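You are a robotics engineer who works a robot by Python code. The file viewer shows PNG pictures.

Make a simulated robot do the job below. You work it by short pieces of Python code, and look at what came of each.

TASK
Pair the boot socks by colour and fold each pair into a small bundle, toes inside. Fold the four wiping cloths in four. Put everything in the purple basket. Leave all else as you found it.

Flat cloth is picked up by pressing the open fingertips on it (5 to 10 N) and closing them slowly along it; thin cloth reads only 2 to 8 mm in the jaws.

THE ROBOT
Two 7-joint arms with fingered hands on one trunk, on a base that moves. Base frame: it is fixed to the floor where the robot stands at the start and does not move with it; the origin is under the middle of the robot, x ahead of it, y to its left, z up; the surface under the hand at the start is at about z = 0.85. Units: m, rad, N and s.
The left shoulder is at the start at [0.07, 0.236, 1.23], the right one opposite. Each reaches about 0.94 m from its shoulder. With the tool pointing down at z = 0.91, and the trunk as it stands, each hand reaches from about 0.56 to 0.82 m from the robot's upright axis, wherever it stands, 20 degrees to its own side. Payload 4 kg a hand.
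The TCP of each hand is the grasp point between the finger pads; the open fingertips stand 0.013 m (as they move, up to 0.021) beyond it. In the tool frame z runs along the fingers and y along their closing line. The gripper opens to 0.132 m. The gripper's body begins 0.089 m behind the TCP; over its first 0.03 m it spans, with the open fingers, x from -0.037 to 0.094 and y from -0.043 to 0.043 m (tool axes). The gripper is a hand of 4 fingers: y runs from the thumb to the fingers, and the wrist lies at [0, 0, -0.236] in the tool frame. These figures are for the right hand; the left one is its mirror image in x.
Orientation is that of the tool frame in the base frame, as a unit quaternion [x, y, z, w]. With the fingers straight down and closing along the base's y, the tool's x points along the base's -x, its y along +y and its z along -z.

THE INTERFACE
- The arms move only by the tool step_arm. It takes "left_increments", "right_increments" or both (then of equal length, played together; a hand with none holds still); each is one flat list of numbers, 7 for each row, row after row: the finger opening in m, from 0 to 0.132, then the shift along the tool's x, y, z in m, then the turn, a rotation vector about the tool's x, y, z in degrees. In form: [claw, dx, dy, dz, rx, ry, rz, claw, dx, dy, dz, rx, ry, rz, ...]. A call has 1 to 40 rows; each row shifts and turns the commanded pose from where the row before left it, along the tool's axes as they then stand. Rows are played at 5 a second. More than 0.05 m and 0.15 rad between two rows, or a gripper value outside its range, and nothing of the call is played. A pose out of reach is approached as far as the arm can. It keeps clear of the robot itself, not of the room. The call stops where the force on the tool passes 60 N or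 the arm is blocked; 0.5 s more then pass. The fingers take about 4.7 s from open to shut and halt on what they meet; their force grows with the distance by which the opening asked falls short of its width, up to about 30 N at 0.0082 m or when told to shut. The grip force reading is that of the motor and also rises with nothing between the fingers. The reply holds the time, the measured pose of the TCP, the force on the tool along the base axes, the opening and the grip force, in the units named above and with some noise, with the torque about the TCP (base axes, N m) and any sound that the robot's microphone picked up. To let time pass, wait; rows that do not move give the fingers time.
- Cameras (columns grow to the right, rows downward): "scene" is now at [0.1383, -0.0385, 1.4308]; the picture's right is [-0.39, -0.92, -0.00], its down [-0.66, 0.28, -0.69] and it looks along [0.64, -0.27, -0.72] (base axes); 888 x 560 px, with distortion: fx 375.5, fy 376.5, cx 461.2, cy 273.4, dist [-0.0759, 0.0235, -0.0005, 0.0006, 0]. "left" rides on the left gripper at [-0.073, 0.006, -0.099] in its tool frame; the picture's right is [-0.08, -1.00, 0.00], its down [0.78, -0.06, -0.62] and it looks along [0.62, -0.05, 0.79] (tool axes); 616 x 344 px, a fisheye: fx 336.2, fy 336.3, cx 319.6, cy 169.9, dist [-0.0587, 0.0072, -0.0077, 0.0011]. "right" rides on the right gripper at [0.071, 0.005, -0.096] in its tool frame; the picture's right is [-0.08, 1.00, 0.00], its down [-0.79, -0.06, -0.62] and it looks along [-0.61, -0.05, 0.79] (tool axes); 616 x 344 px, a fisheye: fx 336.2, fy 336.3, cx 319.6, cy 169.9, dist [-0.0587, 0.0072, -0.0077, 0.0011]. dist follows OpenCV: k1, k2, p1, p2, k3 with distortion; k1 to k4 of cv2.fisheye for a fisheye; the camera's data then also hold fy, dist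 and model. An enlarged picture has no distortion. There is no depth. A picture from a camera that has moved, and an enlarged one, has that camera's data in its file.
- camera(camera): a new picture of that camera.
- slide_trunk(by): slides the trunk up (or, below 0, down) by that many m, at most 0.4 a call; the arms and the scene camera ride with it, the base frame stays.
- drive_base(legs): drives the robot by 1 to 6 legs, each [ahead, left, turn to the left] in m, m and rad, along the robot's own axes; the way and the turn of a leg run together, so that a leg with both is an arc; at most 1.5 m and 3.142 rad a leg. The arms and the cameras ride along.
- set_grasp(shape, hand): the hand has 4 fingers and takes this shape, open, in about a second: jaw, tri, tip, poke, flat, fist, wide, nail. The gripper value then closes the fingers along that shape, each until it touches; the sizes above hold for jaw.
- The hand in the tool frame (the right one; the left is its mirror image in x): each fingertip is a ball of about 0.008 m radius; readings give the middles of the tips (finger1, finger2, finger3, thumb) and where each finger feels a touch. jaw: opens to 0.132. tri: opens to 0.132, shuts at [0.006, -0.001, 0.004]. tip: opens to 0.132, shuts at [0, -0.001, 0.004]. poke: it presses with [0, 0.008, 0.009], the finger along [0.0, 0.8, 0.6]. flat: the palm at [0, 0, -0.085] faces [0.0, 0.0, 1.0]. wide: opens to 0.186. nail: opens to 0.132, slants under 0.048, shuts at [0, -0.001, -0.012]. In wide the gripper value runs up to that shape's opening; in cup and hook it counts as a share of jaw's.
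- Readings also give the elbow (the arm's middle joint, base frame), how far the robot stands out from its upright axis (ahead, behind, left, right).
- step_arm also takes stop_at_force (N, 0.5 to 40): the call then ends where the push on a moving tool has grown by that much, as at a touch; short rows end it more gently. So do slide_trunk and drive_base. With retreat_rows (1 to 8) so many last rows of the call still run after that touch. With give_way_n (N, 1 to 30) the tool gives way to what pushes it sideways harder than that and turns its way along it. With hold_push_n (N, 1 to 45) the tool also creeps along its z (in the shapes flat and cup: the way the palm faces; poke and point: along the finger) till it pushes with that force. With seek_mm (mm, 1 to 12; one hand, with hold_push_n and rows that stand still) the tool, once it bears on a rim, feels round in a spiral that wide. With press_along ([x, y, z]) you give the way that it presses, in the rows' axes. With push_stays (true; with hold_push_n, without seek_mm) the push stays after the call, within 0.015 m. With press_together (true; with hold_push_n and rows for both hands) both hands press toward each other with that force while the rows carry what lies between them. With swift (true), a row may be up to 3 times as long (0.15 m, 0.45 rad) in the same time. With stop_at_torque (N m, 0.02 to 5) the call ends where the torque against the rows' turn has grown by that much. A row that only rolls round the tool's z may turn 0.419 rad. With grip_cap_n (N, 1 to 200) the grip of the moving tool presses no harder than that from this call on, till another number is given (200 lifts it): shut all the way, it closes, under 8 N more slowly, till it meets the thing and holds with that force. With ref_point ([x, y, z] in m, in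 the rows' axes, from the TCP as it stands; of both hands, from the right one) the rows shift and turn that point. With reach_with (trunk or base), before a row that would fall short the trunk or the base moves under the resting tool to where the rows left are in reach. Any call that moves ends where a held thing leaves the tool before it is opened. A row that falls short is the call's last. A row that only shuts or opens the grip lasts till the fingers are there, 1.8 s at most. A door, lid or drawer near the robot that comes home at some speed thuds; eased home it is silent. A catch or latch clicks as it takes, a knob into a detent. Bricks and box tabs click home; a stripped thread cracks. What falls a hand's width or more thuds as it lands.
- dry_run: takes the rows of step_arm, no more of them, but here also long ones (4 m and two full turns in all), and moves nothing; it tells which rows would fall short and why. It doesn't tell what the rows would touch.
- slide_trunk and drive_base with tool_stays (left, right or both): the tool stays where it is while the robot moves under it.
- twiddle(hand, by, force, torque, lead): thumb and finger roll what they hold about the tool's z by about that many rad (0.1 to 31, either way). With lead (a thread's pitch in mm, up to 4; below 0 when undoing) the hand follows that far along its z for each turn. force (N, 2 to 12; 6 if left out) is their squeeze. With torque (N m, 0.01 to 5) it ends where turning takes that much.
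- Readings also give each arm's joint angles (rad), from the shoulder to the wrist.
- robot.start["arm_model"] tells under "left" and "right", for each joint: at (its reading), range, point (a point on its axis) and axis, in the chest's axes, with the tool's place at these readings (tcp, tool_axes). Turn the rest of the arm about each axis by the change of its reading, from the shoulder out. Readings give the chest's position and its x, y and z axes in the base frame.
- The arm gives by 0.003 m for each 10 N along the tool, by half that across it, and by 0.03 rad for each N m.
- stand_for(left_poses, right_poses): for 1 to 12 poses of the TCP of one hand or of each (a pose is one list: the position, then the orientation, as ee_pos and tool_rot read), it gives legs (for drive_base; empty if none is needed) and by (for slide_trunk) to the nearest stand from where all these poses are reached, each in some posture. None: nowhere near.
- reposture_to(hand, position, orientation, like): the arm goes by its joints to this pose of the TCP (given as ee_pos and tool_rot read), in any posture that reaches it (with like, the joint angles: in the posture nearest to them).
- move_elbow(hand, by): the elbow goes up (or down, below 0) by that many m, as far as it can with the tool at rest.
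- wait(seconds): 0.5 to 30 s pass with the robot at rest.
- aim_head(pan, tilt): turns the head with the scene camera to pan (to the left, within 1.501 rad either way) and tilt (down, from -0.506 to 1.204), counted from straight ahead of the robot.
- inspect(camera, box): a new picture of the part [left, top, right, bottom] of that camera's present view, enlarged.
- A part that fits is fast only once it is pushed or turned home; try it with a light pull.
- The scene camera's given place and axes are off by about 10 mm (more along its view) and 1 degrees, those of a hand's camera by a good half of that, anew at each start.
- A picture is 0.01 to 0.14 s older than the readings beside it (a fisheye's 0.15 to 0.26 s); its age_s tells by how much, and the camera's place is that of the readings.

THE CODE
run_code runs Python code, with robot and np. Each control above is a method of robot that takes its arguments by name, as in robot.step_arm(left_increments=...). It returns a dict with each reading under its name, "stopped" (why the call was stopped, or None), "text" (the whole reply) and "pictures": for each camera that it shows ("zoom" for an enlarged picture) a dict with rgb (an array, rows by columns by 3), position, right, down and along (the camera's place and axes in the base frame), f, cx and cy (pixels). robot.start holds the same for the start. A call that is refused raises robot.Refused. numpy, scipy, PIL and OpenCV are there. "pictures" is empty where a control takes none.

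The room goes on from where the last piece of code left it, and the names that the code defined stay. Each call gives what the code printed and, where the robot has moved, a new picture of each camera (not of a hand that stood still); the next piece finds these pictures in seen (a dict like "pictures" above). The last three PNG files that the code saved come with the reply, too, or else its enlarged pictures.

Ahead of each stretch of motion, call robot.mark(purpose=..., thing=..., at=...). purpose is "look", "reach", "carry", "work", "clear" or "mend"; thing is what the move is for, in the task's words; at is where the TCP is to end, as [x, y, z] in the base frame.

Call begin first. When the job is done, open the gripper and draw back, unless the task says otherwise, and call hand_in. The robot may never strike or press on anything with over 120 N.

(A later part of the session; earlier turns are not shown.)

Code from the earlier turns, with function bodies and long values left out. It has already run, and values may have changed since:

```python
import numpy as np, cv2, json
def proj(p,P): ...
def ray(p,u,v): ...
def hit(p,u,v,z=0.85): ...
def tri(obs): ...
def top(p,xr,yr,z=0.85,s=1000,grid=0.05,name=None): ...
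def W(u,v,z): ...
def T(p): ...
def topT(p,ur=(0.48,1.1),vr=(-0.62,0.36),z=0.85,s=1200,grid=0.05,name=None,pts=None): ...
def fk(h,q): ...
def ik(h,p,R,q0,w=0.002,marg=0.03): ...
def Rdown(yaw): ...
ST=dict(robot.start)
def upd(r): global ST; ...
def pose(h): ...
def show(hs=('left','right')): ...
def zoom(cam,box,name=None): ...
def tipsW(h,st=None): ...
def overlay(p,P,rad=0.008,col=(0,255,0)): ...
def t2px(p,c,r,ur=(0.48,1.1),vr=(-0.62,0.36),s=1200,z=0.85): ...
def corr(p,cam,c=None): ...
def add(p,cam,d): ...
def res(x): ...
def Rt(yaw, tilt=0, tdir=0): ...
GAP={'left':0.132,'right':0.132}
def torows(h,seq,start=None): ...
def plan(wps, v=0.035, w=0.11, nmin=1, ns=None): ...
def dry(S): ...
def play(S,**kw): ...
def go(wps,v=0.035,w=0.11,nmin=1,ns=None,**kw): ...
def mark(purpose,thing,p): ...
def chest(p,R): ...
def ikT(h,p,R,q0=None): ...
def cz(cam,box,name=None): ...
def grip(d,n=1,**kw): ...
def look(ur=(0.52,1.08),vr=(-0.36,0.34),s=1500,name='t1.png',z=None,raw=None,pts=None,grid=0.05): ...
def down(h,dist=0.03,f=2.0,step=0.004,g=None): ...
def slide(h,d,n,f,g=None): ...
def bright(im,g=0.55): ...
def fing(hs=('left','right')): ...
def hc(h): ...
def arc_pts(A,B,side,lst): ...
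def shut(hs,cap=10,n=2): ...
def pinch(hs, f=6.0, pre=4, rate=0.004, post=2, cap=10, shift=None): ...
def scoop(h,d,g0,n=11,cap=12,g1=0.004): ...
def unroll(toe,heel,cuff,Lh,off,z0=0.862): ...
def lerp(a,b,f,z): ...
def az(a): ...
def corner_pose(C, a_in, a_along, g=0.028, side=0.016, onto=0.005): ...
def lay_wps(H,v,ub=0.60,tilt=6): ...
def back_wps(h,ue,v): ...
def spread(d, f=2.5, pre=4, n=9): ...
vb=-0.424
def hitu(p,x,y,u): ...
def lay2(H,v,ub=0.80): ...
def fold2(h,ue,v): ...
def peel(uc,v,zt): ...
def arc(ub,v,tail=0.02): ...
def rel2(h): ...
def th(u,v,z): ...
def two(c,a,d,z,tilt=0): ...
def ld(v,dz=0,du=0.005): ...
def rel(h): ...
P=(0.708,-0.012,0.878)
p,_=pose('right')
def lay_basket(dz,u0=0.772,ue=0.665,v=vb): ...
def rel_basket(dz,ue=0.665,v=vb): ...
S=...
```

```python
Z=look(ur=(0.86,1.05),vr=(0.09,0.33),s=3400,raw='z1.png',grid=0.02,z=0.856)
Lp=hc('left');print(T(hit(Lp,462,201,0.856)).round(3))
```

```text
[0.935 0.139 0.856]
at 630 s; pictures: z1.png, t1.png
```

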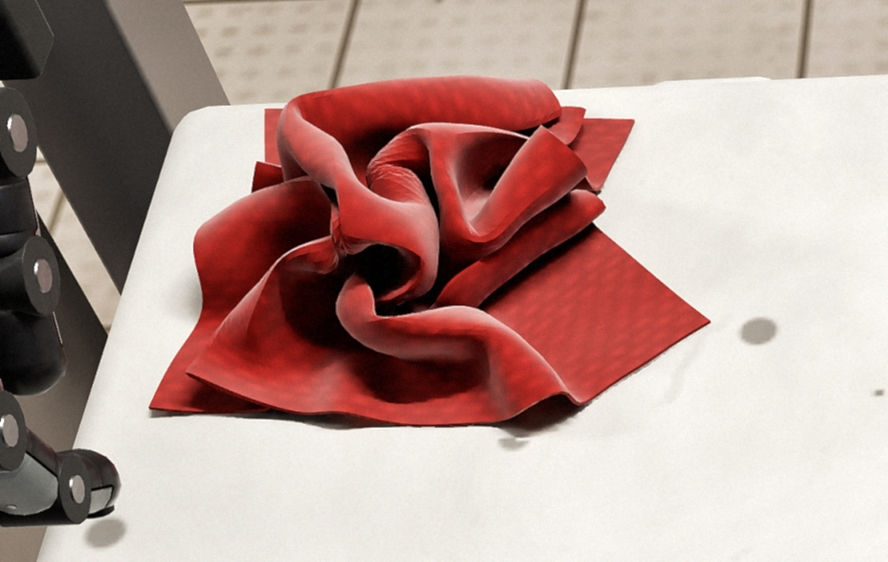

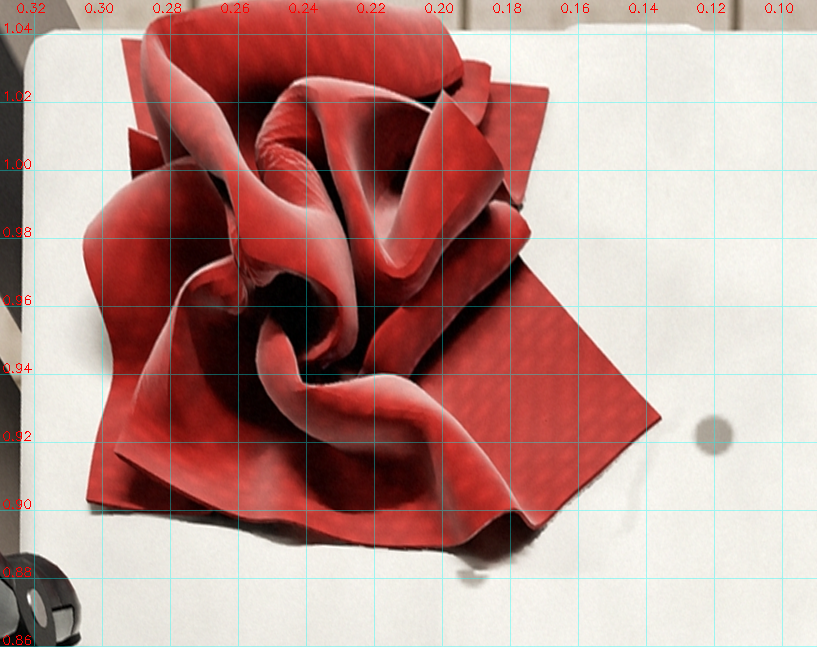

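```python
P=corner_pose((0.928,0.1365),41,131,g=0.023,onto=0.005);print(P)
RL=Rt(221,3,0)
S=plan({'left':[((0.90,0.18,0.95),Rt(212,3,0),0.023),((P[0]-0.001,P[1],0.90),RL,0.023),((P[0],P[1],0.873),RL,0.023)]},v=[0.03,0.018,0.008],w=0.11)
print(dry(S)[:200])
if 'every row' in dry(S):
    mark('reach','red wiping cloth',(P[0],P[1],0.87))
    play(S);show(['left'])
    b=cz('left',[220,60,440,260],'z1.png')
```

```text
[0.93599344 0.1646488  0.        ]
every row is in reach
left fingertips at the last pose, as now bent (base frame): [[0.91, -0.151, 0.866], [0.919, -0.173, 0.867], [0.926, -0.195, 0.868], [0.956, -0.159, 0.87]]
t 633.5 stopped None
left uvz [0.9363 0.1645 0.8733] y [-0.75 -0.65 -0.04] z [ 0.05  0.   -1.  ] gap 0.0225 grip 0.1 F [-0.1 -0.4  0.5] q [ 1.69  0.12 -2.26  0.72 -1.13  0.53 -0.15]
at 634 s; pictures: scene, left, z1.png
```

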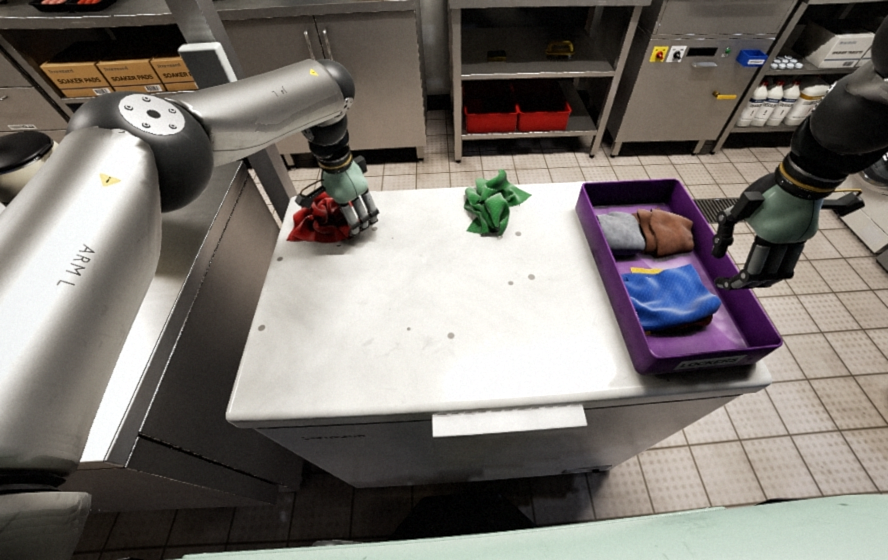

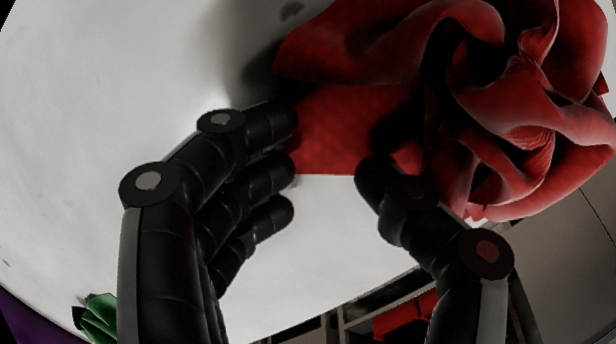

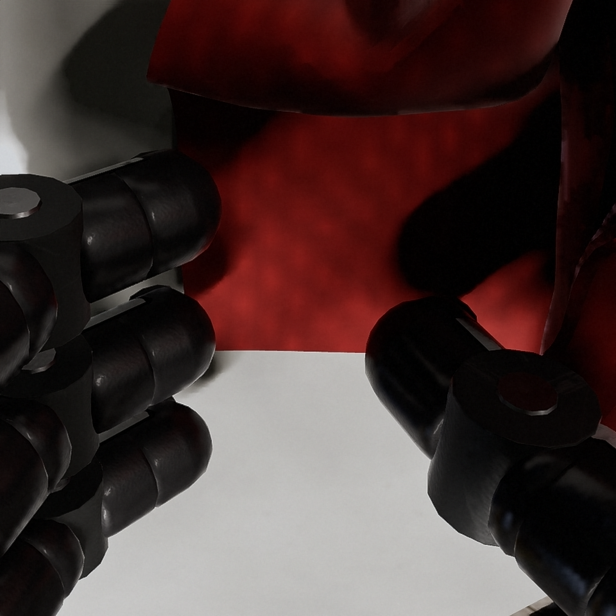

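```python
e0=T(hit(b,186,350,0.856));e1=T(hit(b,360,352,0.856));e2=T(hit(b,172,110,0.856));print(e0.round(4),e1.round(4),e2.round(4));print(tipsW('left'))
P=corner_pose(e0[:2],41,131,g=0.023,onto=0.004);print(P)
S=plan({'left':[((P[0],P[1],0.864),RL,0.023)]},v=0.005);print(dry(S)[:150])
```

```text
[0.9333 0.1431 0.856 ] [0.9561 0.1638 0.856 ] [0.9022 0.1756 0.856 ]
[[ 0.91053821 -0.15133536  0.86734172]
 [ 0.91848204 -0.17410693  0.86744801]
 [ 0.92527109 -0.19450831  0.8683659 ]
 [ 0.95593603 -0.15921292  0.87066314]]
[0.94054196 0.17056966 0.        ]
every row is in reach
left fingertips at the last pose, as now bent (base frame): [[0.916, -0.147, 0.857], [0.924, -0.169, 0.857], [0.932, -0.191, 0.8
at 634 s; pictures: scene
```

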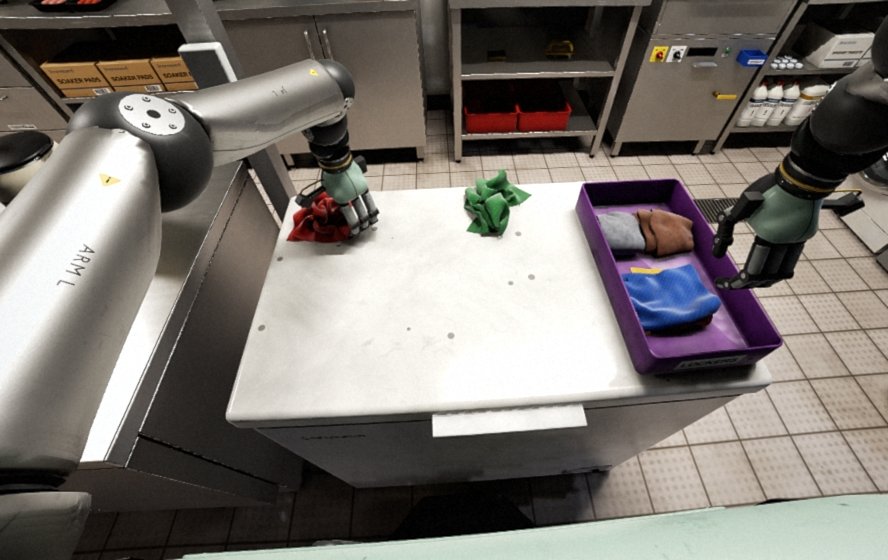

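```python
RL=Rt(221,3,-30)
ok='every row' in dry(plan({'left':[((P[0],P[1],0.862),RL,0.023)]},v=0.005));print(ok)
if ok:
    go({'left':[((P[0],P[1],0.871),RL,0.023)]},v=0.005)
    mark('work','red wiping cloth',(0.63,-0.05,0.89))
    pinch(['left'],f=6,pre=3,cap=10,shift={'left':1});show(['left']);fing(['left'])
    pl,_=pose('left')
    go({'left':[(pl+[-0.002,-0.001,0.022],None,0)]},v=0.008);show(['left'])
    b=cz('left',[220,60,440,260],'z1.png')
```

```text
True
t 636.9 stopped None
left uvz [0.9336 0.1647 0.8669] y [-0.75 -0.66 -0.02] z [ 0.05 -0.02 -1.  ] gap 0.0 grip 0.1 F [-0.3 -0.7  8. ] q [ 1.67  0.14 -2.24  0.73 -1.11  0.53 -0.16]
left tips [[-22.8, 2.6, 4.9], [-0.6, 6.5, 7.3], [23.4, 1.9, 4.8], [0.5, -6.1, 4.0]] gap 0.0 grip 0.1
t 638.1 stopped None
left uvz [0.9317 0.1636 0.8854] y [-0.76 -0.66 -0.02] z [ 0.05 -0.03 -1.  ] gap 0.0 grip 2.8 F [ 0.1 -0.3  0.4] q [ 1.71  0.16 -2.22  0.78 -1.14  0.52 -0.15]
at 639 s; pictures: scene, left, z1.png
```

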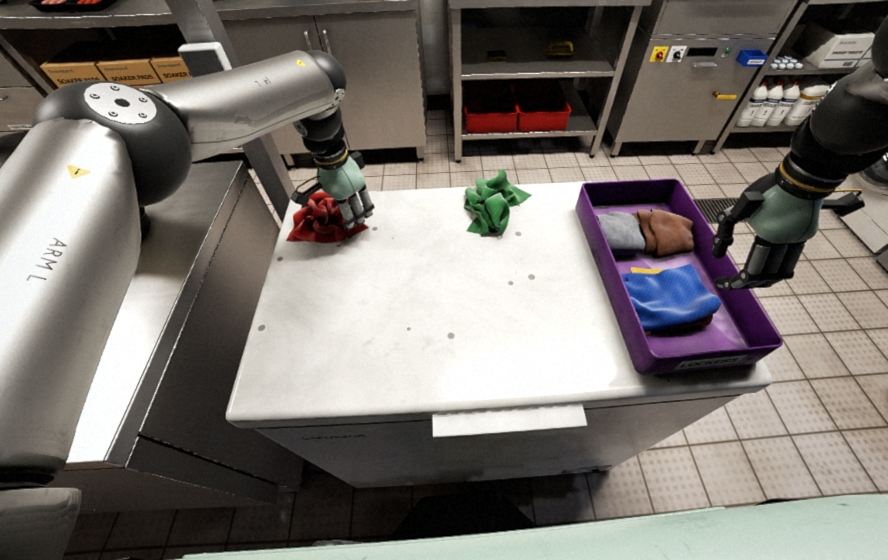

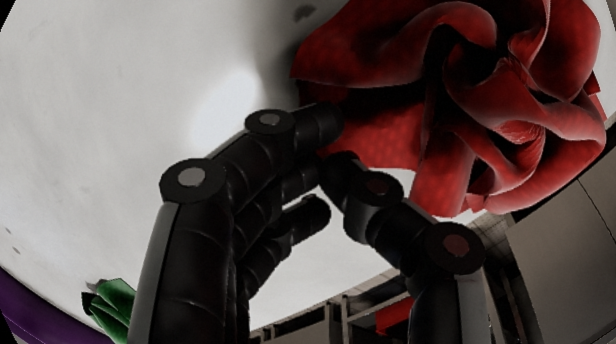

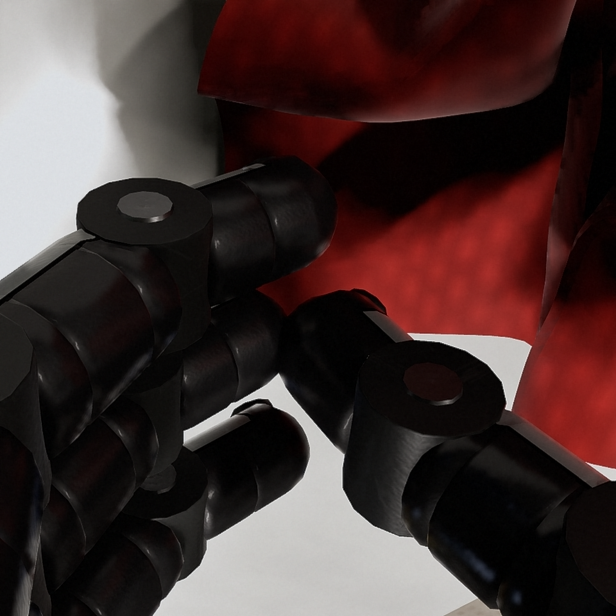

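```python
Lp=cz('left',[220,60,440,260],None)
print(T(hit(Lp,420,333,0.856)).round(4),T(hit(Lp,220,130,0.856)).round(4))
for side in (0.016,0.021):
  P=corner_pose(e0[:2],41,131,g=0.023,onto=0.004,side=side)
  for tl,td in [(0,0),(2,221),(2,270),(3,290)]:
    RL=Rt(221,tl,td)
    print(side,tl,td,dry(plan({'left':[((P[0],P[1],0.885),RL,0.023),((P[0],P[1],0.862),RL,0.023)]},v=0.008))[:110].replace('\n',' | '))
```

```text
[0.9648 0.1675 0.856 ] [0.9083 0.172  0.856 ]
0.016 0 0 every row is in reach | left fingertips at the last pose, as now bent (base frame): [[0.931, -0.142, 0.858], [0.
0.016 2 221 every row is in reach | left fingertips at the last pose, as now bent (base frame): [[0.931, -0.142, 0.858], [0.
0.016 2 270 every row is in reach | left fingertips at the last pose, as now bent (base frame): [[0.931, -0.142, 0.857], [0.
0.016 3 290 every row is in reach | left fingertips at the last pose, as now bent (base frame): [[0.931, -0.142, 0.857], [0.
0.021 0 0 every row is in reach | left fingertips at the last pose, as now bent (base frame): [[0.929, -0.137, 0.858], [0.
0.021 2 221 every row is in reach | left fingertips at the last pose, as now bent (base frame): [[0.929, -0.137, 0.858], [0.
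0.021 2 270 every row is in reach | left fingertips at the last pose, as now bent (base frame): [[0.929, -0.137, 0.857], [0.
0.021 3 290 every row is in reach | left fingertips at the last pose, as now bent (base frame): [[0.929, -0.137, 0.857], [0.
at 644 s; pictures: scene, 603_zoom.png
```

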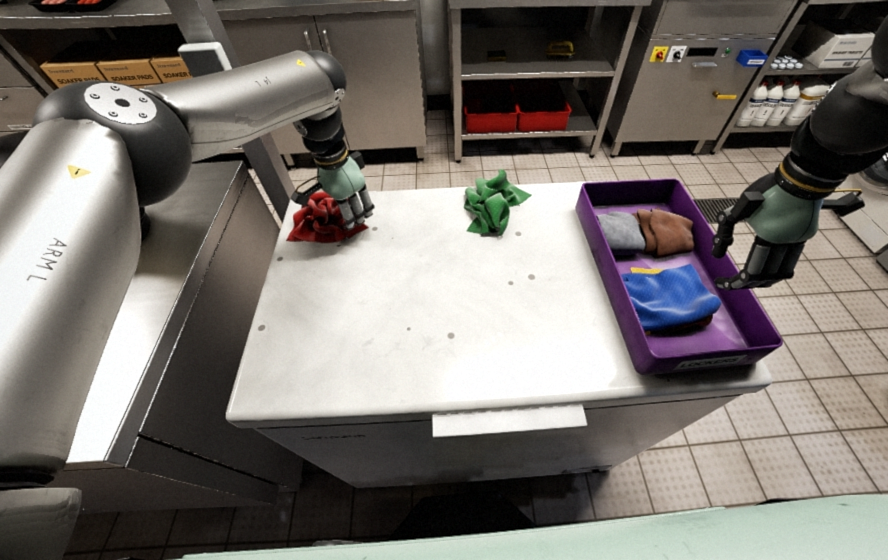

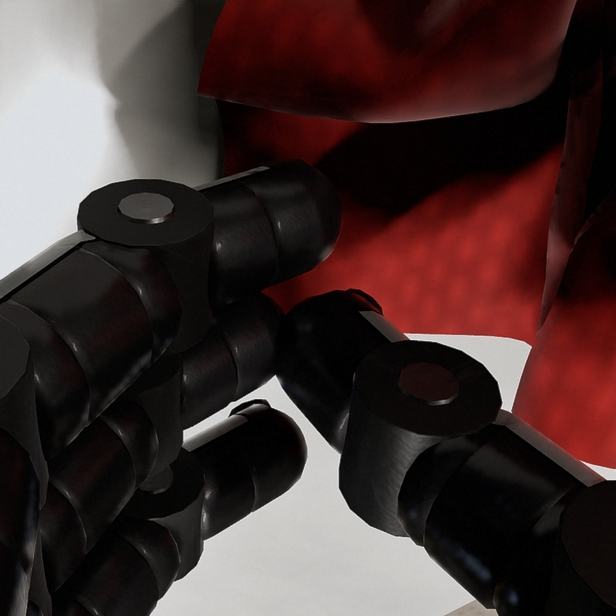

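```python
P=corner_pose((0.9355,0.1428),41,131,g=0.024,onto=0.004,side=0.017);RL=Rt(221,2,221)
mark('mend','red wiping cloth',(P[0],P[1],0.867))
go({'left':[((P[0],P[1],0.884),RL,0.024),((P[0],P[1],0.872),RL,0.024)]},v=0.006,ns=[4,2])
pinch(['left'],f=7,pre=4,cap=10,shift={'left':1});show(['left']);fing(['left'])
pl,_=pose('left')
go({'left':[(pl+[-0.002,-0.001,0.022],None,0)]},v=0.008);show(['left'])
b=cz('left',[220,60,440,260],'z1.png')
```

```text
left off by [-0.0016 -0.0014  0.0119] 0.007
t 649.9 stopped None
left uvz [0.9324 0.1627 0.8665] y [-0.76 -0.65  0.03] z [-0.02 -0.03 -1.  ] gap 0.0 grip 10.1 F [ 0.4 -0.1  3. ] q [ 1.63  0.01 -2.39  0.51 -1.14  0.76 -0.23]
left tips [[-23.1, 4.2, 4.7], [0.9, 6.7, 5.8], [22.8, 5.1, 3.5], [0.4, -5.5, 3.0]] gap 0.0 grip 10.1
t 651.0 stopped None
left uvz [0.93   0.1615 0.8879] y [-0.76 -0.65  0.03] z [-0.02 -0.03 -1.  ] gap 0.0 grip 2.7 F [-0.2 -0.4  0.6] q [ 1.68  0.04 -2.34  0.57 -1.19  0.73 -0.24]
at 651 s; pictures: scene, left, z1.png
```

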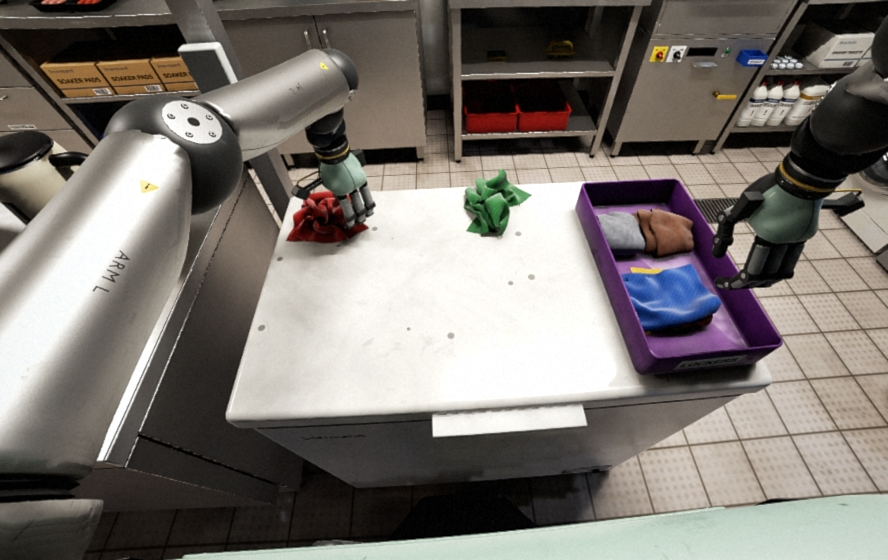

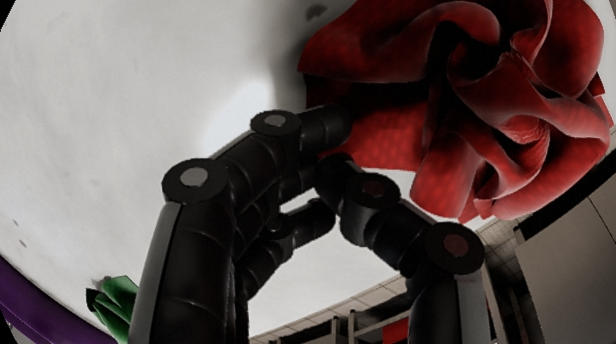

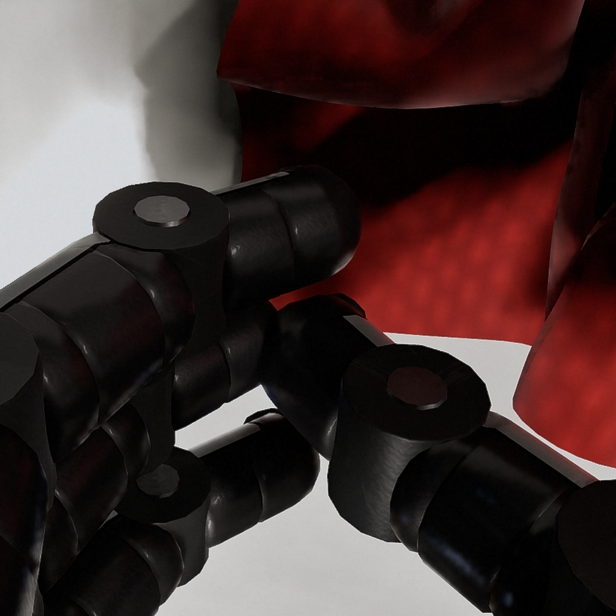

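```python
RL=Rt(221,4,-20)
mark('mend','red wiping cloth',(0.82,0.105,0.866))
go({'left':[((0.935,0.167,0.872),RL,0)]},v=0.006);show(['left'])
p,R=pose('left');e=np.array([0.82,0.105,p[2]])
seq=[(p,R,0)]*4+[(p+(e-p)*f,R,0) for f in [0.03,0.08,0.16,0.26,0.37,0.48,0.59,0.7,0.8,0.89,0.96,1]]
play({'left':seq},hold_push_n=6,press_along=[float(x) for x in R.T@np.array([0,0,-1.])]);show(['left']);fing(['left'])
b=cz('left',[220,60,440,260],'z2.png')
Z=look(ur=(0.74,1.05),vr=(0.0,0.33),s=2400,raw='z1.png',grid=0.02,z=0.856)
```

```text
t 653.0 stopped None
left uvz [0.9354 0.1665 0.8718] y [-0.75 -0.66 -0.03] z [ 0.06 -0.02 -1.  ] gap 0.0 grip 9.5 F [-0.3 -0.4  0.7] q [ 1.68  0.16 -2.18  0.76 -1.14  0.48 -0.17]
t 657.0 stopped None
left uvz [0.8195 0.1063 0.8684] y [-0.75 -0.66 -0.03] z [ 0.06 -0.02 -1.  ] gap 0.0 grip 10.3 F [ 1.4 -0.1  6.4] q [ 1.71  0.39 -1.97  1.46 -1.18  0.12  0.22]
left tips [[-23.3, -1.3, 3.8], [0.1, 8.3, 6.3], [22.8, 0.6, 2.6], [-0.4, -3.8, 2.5]] gap 0.0 grip 10.3
at 657 s; pictures: scene, left, z2.png, z1.png, t1.png
```

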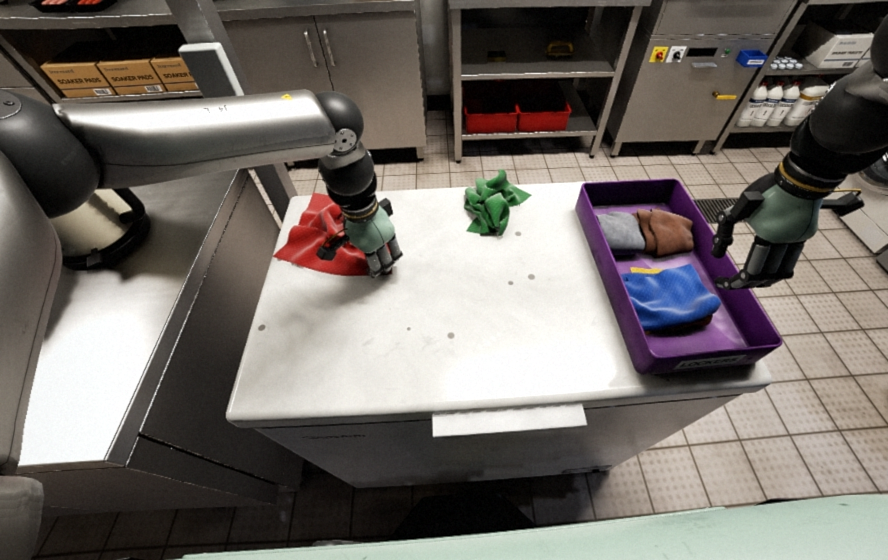

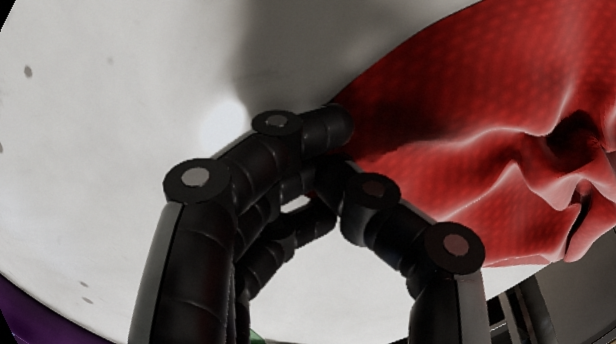

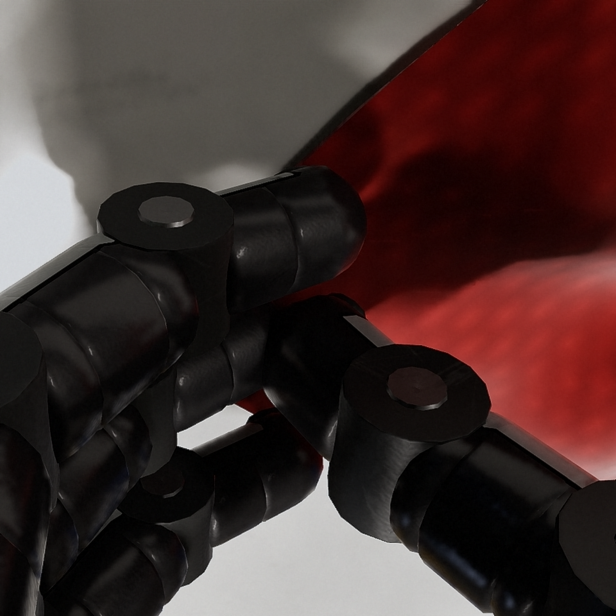

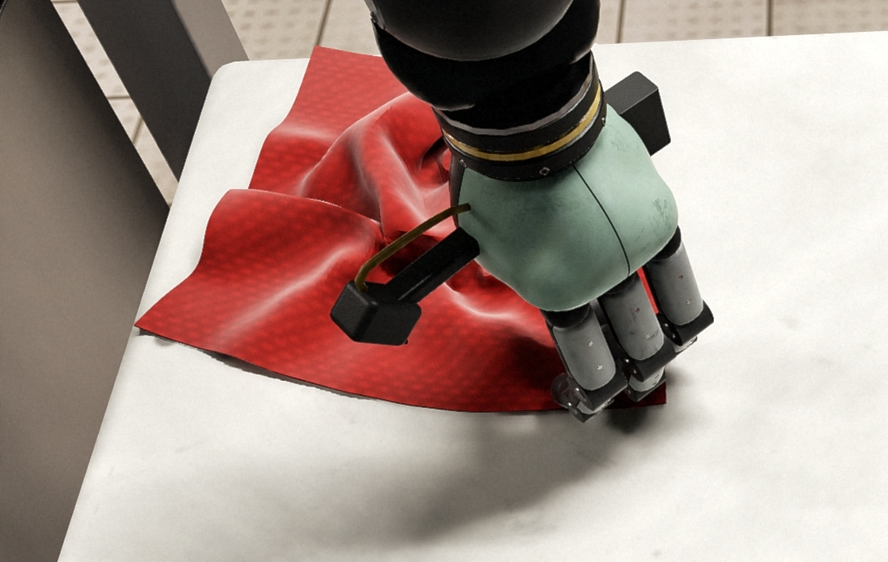

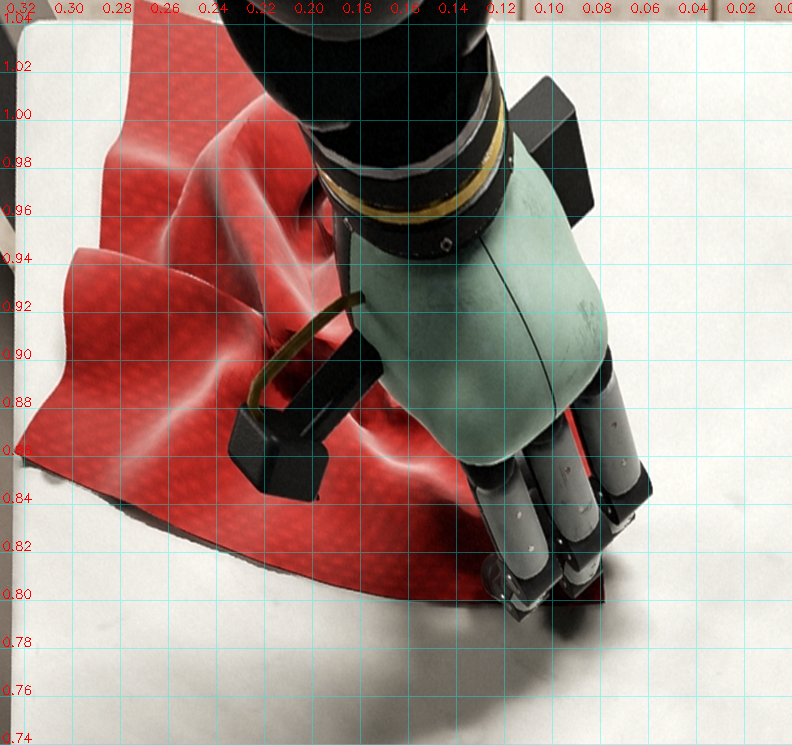

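```python
def slide(h,e,f=6,step=0.016,pre=2):
    p,R=pose(h);e=np.r_[e,p[2]];n=int(np.ceil(np.linalg.norm(e-p)/step))+2
    s=np.linspace(0,1,n+1)[1:];s=0.35*(1-np.cos(np.pi*s))/2+0.65*s
    return play({h:[(p,R,GAP[h])]*pre+[(p+(e-p)*x,R,GAP[h]) for x in s]},hold_push_n=f,press_along=[float(x) for x in R.T@np.array([0,0,-1.])])
p,R=pose('left');print(dry(plan({'left':[((0.645,-0.04,0.866),R,0)]}))[:60])
mark('work','red wiping cloth',(0.645,-0.04,0.867))
slide('left',(0.645,-0.04),pre=1);show(['left'])
Z=look(ur=(0.58,1.0),vr=(-0.16,0.30),s=1700,raw='z1.png',z=0.856)
```

```text
every row is in reach
left fingertips at the last pose, as n
t 661.0 stopped None
left uvz [ 0.6443 -0.0392  0.8681] y [-0.75 -0.66 -0.03] z [ 0.06 -0.02 -1.  ] gap 0.0 grip 10.1 F [1.  0.4 6.3] q [ 1.65  0.16 -1.82  1.9  -1.31 -0.06  0.87]
at 661 s; pictures: scene, left, z1.png, t1.png
```

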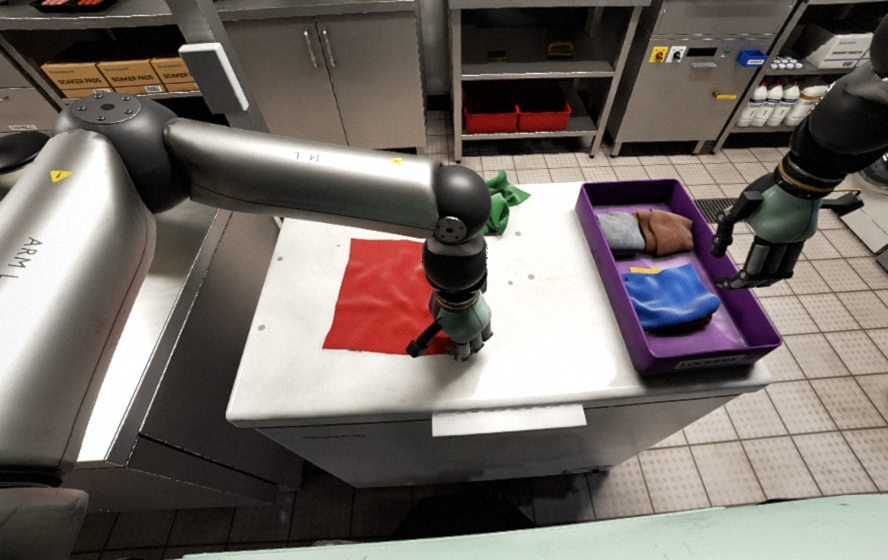

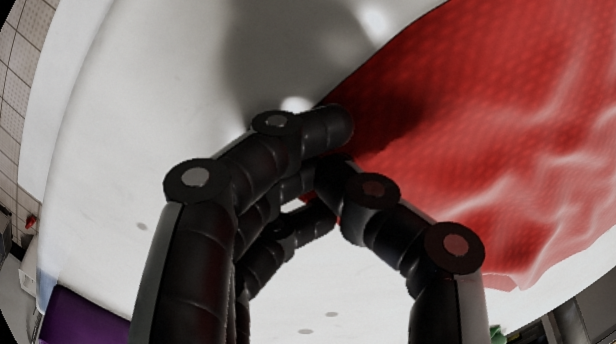

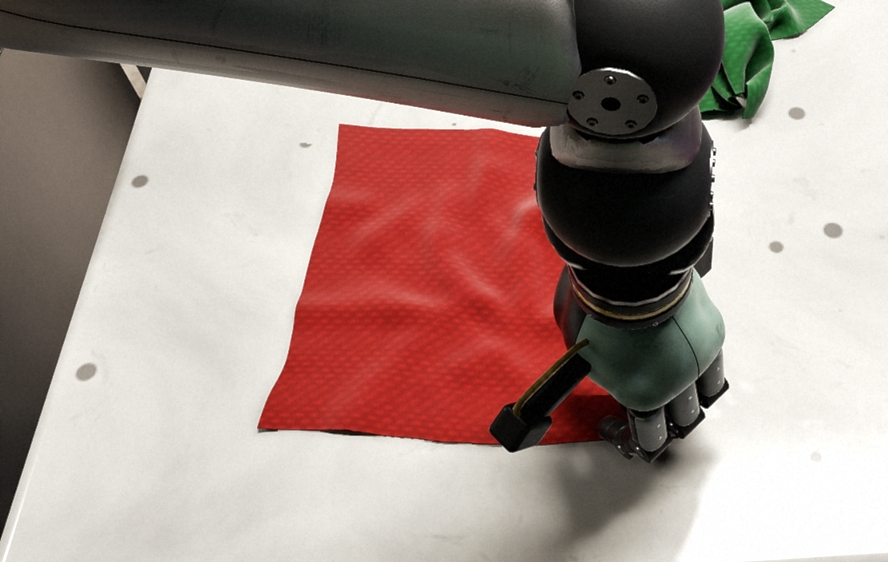

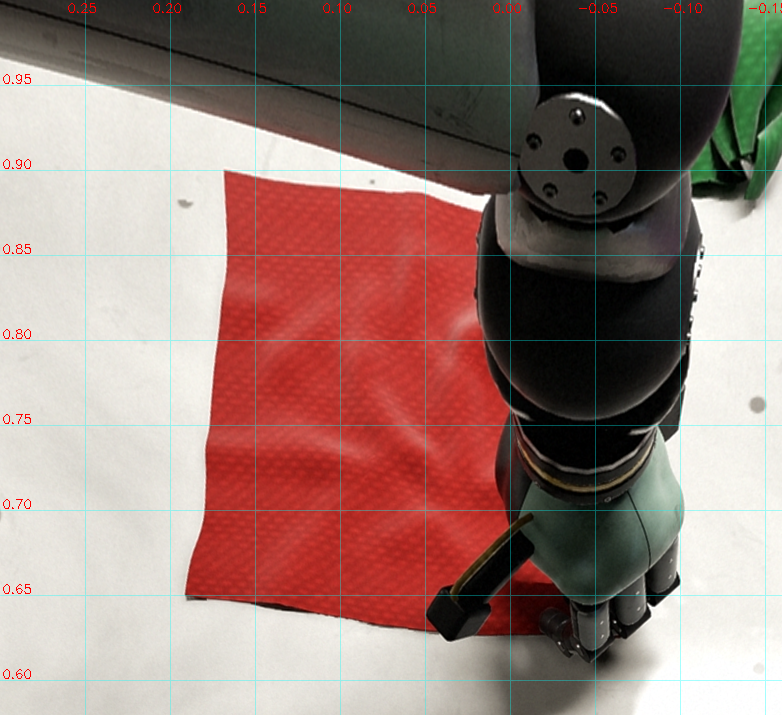

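```python
mark('reach','red wiping cloth',(0.773,0.158,0.868))
p,R=pose('left')
S=plan({'left':[(p+[0,0,0.02],R,0.0),((0.68,0.03,0.93),Rt(205),0.04),((0.765,0.165,0.935),Rt(176),0.04)],
        'right':[((0.67,-0.40,1.015),Rt(180),0.04),((0.70,-0.30,1.0),Rt(178),0.04),((0.74,-0.13,0.95),Rt(176),0.04)]},v=[0.01,0.03,0.032],w=0.11)
print(dry(S)[:60]);play(S);show()
Z=look(ur=(0.58,0.94),vr=(-0.16,0.24),s=2000,raw='z1.png',z=0.856)
```

```text
every row is in reach
left fingertips at the last pose, as n
t 664.8 stopped None
left uvz [0.766  0.164  0.9326] y [-1.    0.07 -0.  ] z [ 0. -0. -1.] gap 0.0384 grip 0.1 F [ 0.2 -0.2  0.2] q [ 1.99  0.52 -2.15  1.74 -1.16  0.3  -0.48]
right uvz [ 0.7396 -0.13    0.9493] y [-1.    0.07  0.01] z [-0.01 -0.01 -1.  ] gap 0.0387 grip 0.0 F [-0.3 -0.  -0.3] q [ 2.04  0.38 -2.13  1.81 -1.12  0.34 -0.11]
at 665 s; pictures: scene, right, left, z1.png, t1.png
```

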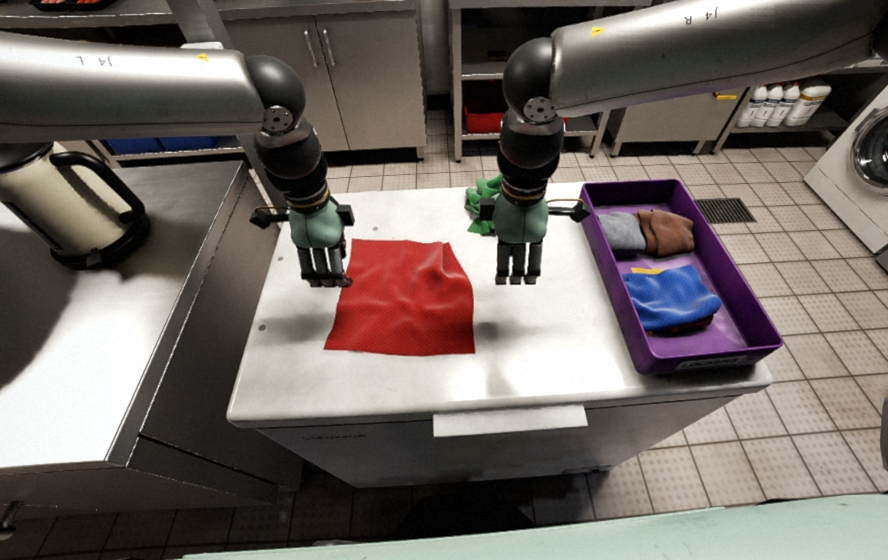

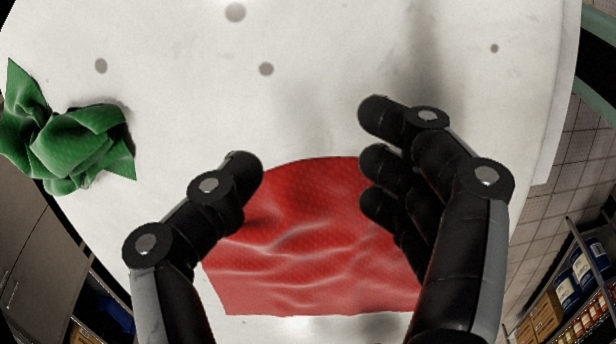

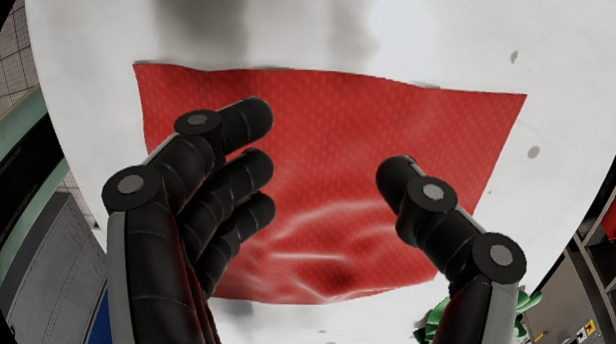

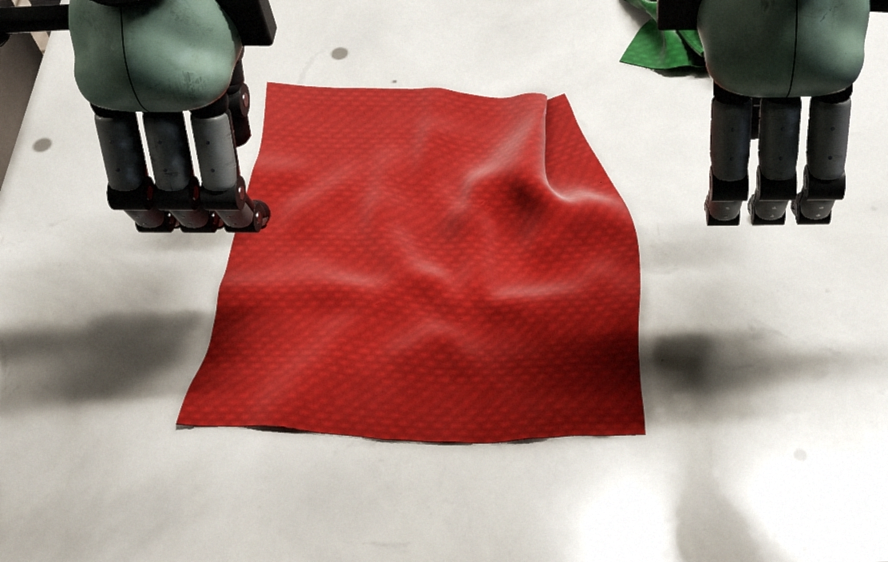

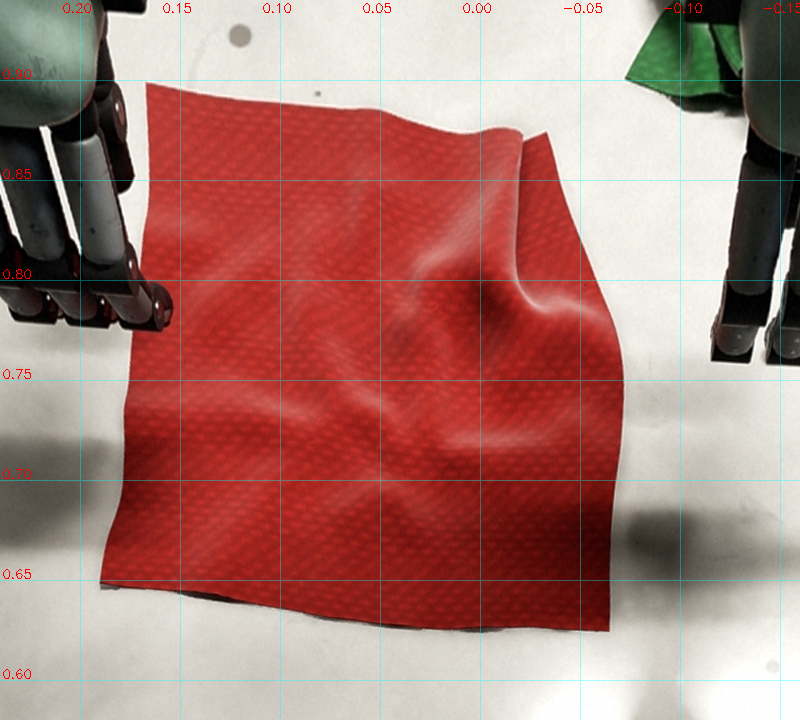

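```python
Lp=hc('left');Rp=hc('right')
a0=T(hit(Lp,134,63,0.856));a1=T(hit(Lp,526,95,0.856));print(a0.round(3),a1.round(3),((a0+a1)/2).round(4),T(hit(Lp,330,70,0.856)).round(3))
print(T(hit(Rp,310,158,0.857)).round(3),T(hit(Rp,350,157,0.857)).round(3))
mL=np.array([(0.773+(a0[0]+a1[0])/2)/2,0.175]);mR=np.array([0.754,-0.071])
d=(mR-mL)/np.linalg.norm(mR-mL);PL=mL+0.02*d;PR=mR-0.02*d;print(PL,PR)
Rq=Rt(175.5,1.5,175.5)
S=plan({'left':[((*PL,0.895),Rq,0.04),((*PL,0.874),Rq,0.04)],'right':[((*PR,0.895),Rq,0.04),((*PR,0.874),Rq,0.04)]},v=[0.022,0.008],w=0.11)
print(dry(S)[:60]);play(S);show()
a=cz('right',[200,60,440,260],'z1.png');b=cz('left',[200,60,440,260],'z2.png')
```

```text
[0.649 0.191 0.856] [0.903 0.171 0.856] [0.776  0.1812 0.856 ] [0.77  0.178 0.856]
[ 0.75  -0.073  0.857] [ 0.721 -0.07   0.857]
[0.77283163 0.15506903] [ 0.75566026 -0.05106903]
every row is in reach
left fingertips at the last pose, as n
t 666.9 stopped None
left uvz [0.7736 0.1554 0.8739] y [-1.    0.08  0.02] z [-0.02  0.01 -1.  ] gap 0.0384 grip 0.0 F [-0.4 -0.3  0.4] q [ 1.87  0.46 -2.17  1.64 -1.1   0.25 -0.5 ]
right uvz [ 0.756  -0.0502  0.8743] y [-1.    0.07  0.02] z [-0.02  0.   -1.  ] gap 0.0387 grip 0.3 F [-0.   0.1 -0.4] q [ 1.85  0.15 -2.12  1.56 -1.06  0.3  -0.08]
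at 667 s; pictures: scene, right, left, z1.png, z2.png
```

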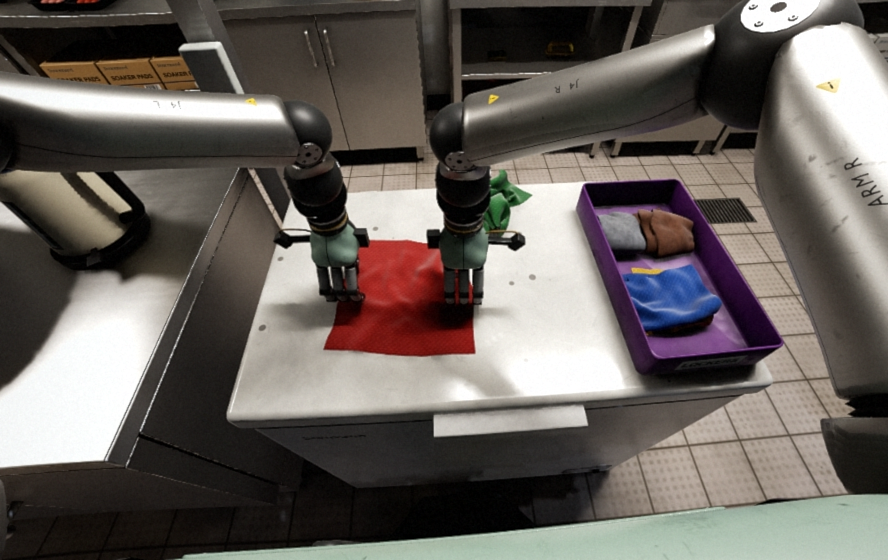

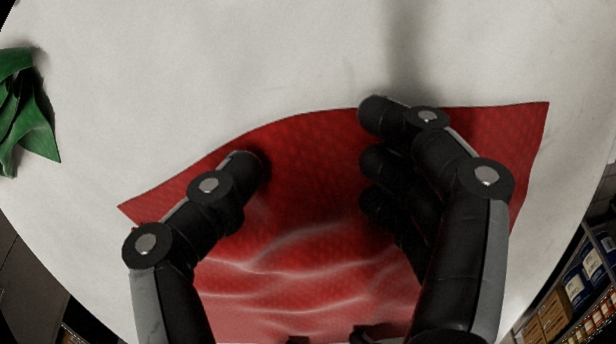

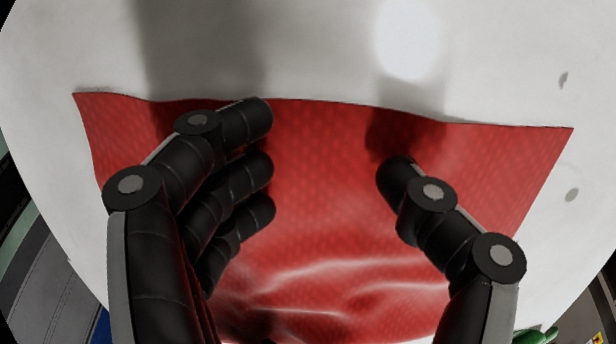

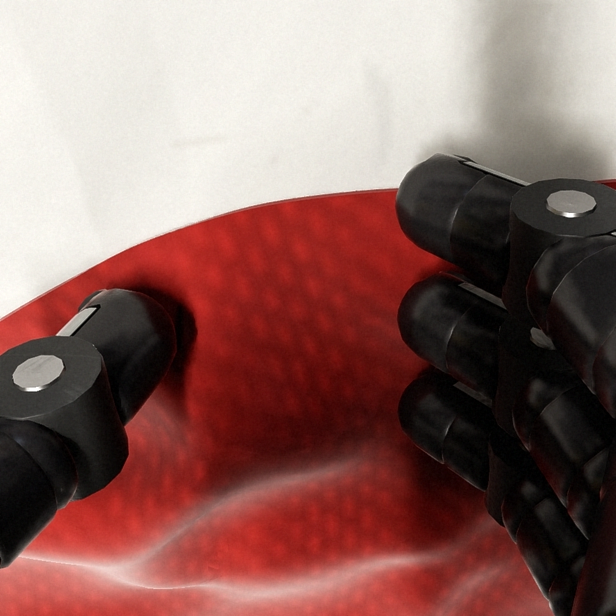

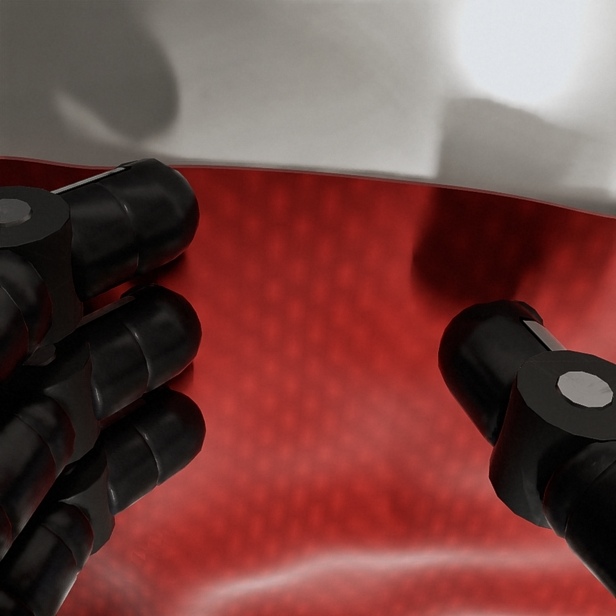

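```python
Lp=hc('left');Rp=hc('right')
def midarc(pic,pts,z=0.857):
    Q=np.array([T(hit(pic,x,y,z)) for x,y in pts]);s=np.r_[0,np.cumsum(np.linalg.norm(np.diff(Q,axis=0),axis=1))]
    m=np.array([np.interp(s[-1]/2,s,Q[:,i]) for i in range(2)]);print(Q[:,:2].round(3).tolist(),s[-1].round(3),m.round(4));return m
mR=midarc(Rp,[(548,102),(440,106),(350,107),(300,113),(250,132),(190,165),(118,207)])
mL=midarc(Lp,[(73,93),(150,102),(275,98),(380,108),(450,124),(573,128)])
PL=mL+0.021*d;PR=mR-0.023*d;print(PL,PR)
if np.linalg.norm(PL-pose('left')[0][:2])<0.01 and np.linalg.norm(PR-pose('right')[0][:2])<0.01:
    go({'left':[((*PL,0.872),Rq,0.04)],'right':[((*PR,0.872),Rt(180,1.5,180),0.04)]},v=0.004)
    mark('work','red wiping cloth',(0.78,0.11,1.01))
    pinch(['left','right'],f=6,pre=4,cap=10);show();fing()
    pl,_=pose('left');pr,_=pose('right')
    go({'left':[(pl+[0,0,0.022],None,0)],'right':[(pr+[0,0,0.022],None,0)]},v=0.008);show()
    Z=cz('scene',[300,210,520,370],'z1.png')
```

```text
[[0.634, -0.062], [0.697, -0.064], [0.736, -0.069], [0.757, -0.069], [0.78, -0.063], [0.815, -0.051], [0.876, -0.03]] 0.249 [ 0.7583 -0.0686]
[[0.651, 0.192], [0.698, 0.182], [0.754, 0.181], [0.795, 0.177], [0.827, 0.171], [0.901, 0.174]] 0.252 [0.7755 0.1788]
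[0.77370796 0.15787104] [ 0.7601735  -0.04571044]
t 674.0 stopped None
left uvz [0.7723 0.1576 0.8648] y [-1.    0.08  0.03] z [-0.03 -0.   -1.  ] gap 0.0084 grip 10.4 F [-0.6 -0.4  6.5] q [ 1.85  0.46 -2.18  1.63 -1.09  0.24 -0.52]
right uvz [ 0.7607 -0.046   0.8651] y [-1.    0.    0.03] z [-0.03  0.01 -1.  ] gap 0.0087 grip 10.3 F [-1.  -0.1  6.4] q [ 1.83  0.12 -2.14  1.51 -1.04  0.31 -0.17]
left tips [[-23.3, 9.3, 2.3], [-0.3, 11.2, 4.0], [22.6, 8.4, 2.9], [0.2, -8.5, 1.3]] gap 0.0084 grip 10.4
right tips [[22.6, 6.5, 3.3], [-0.4, 11.1, 4.7], [-23.1, 7.3, 3.0], [0.2, -6.7, 0.5]] gap 0.0087 grip 10.3
t 675.9 stopped None
left uvz [0.7726 0.1576 0.8842] y [-1.    0.08  0.03] z [-0.03 -0.   -1.  ] gap 0.0018 grip 10.4 F [ 0.  -0.3  0.3] q [ 1.88  0.48 -2.16  1.65 -1.12  0.26 -0.51]
right uvz [ 0.7593 -0.0465  0.8842] y [-1.    0.    0.03] z [-0.03  0.01 -1.  ] gap 0.003 grip 10.1 F [-0.   0.1 -0.4] q [ 1.86  0.14 -2.12  1.54 -1.07  0.33 -0.16]
at 676 s; pictures: scene, right, left, z1.png
```

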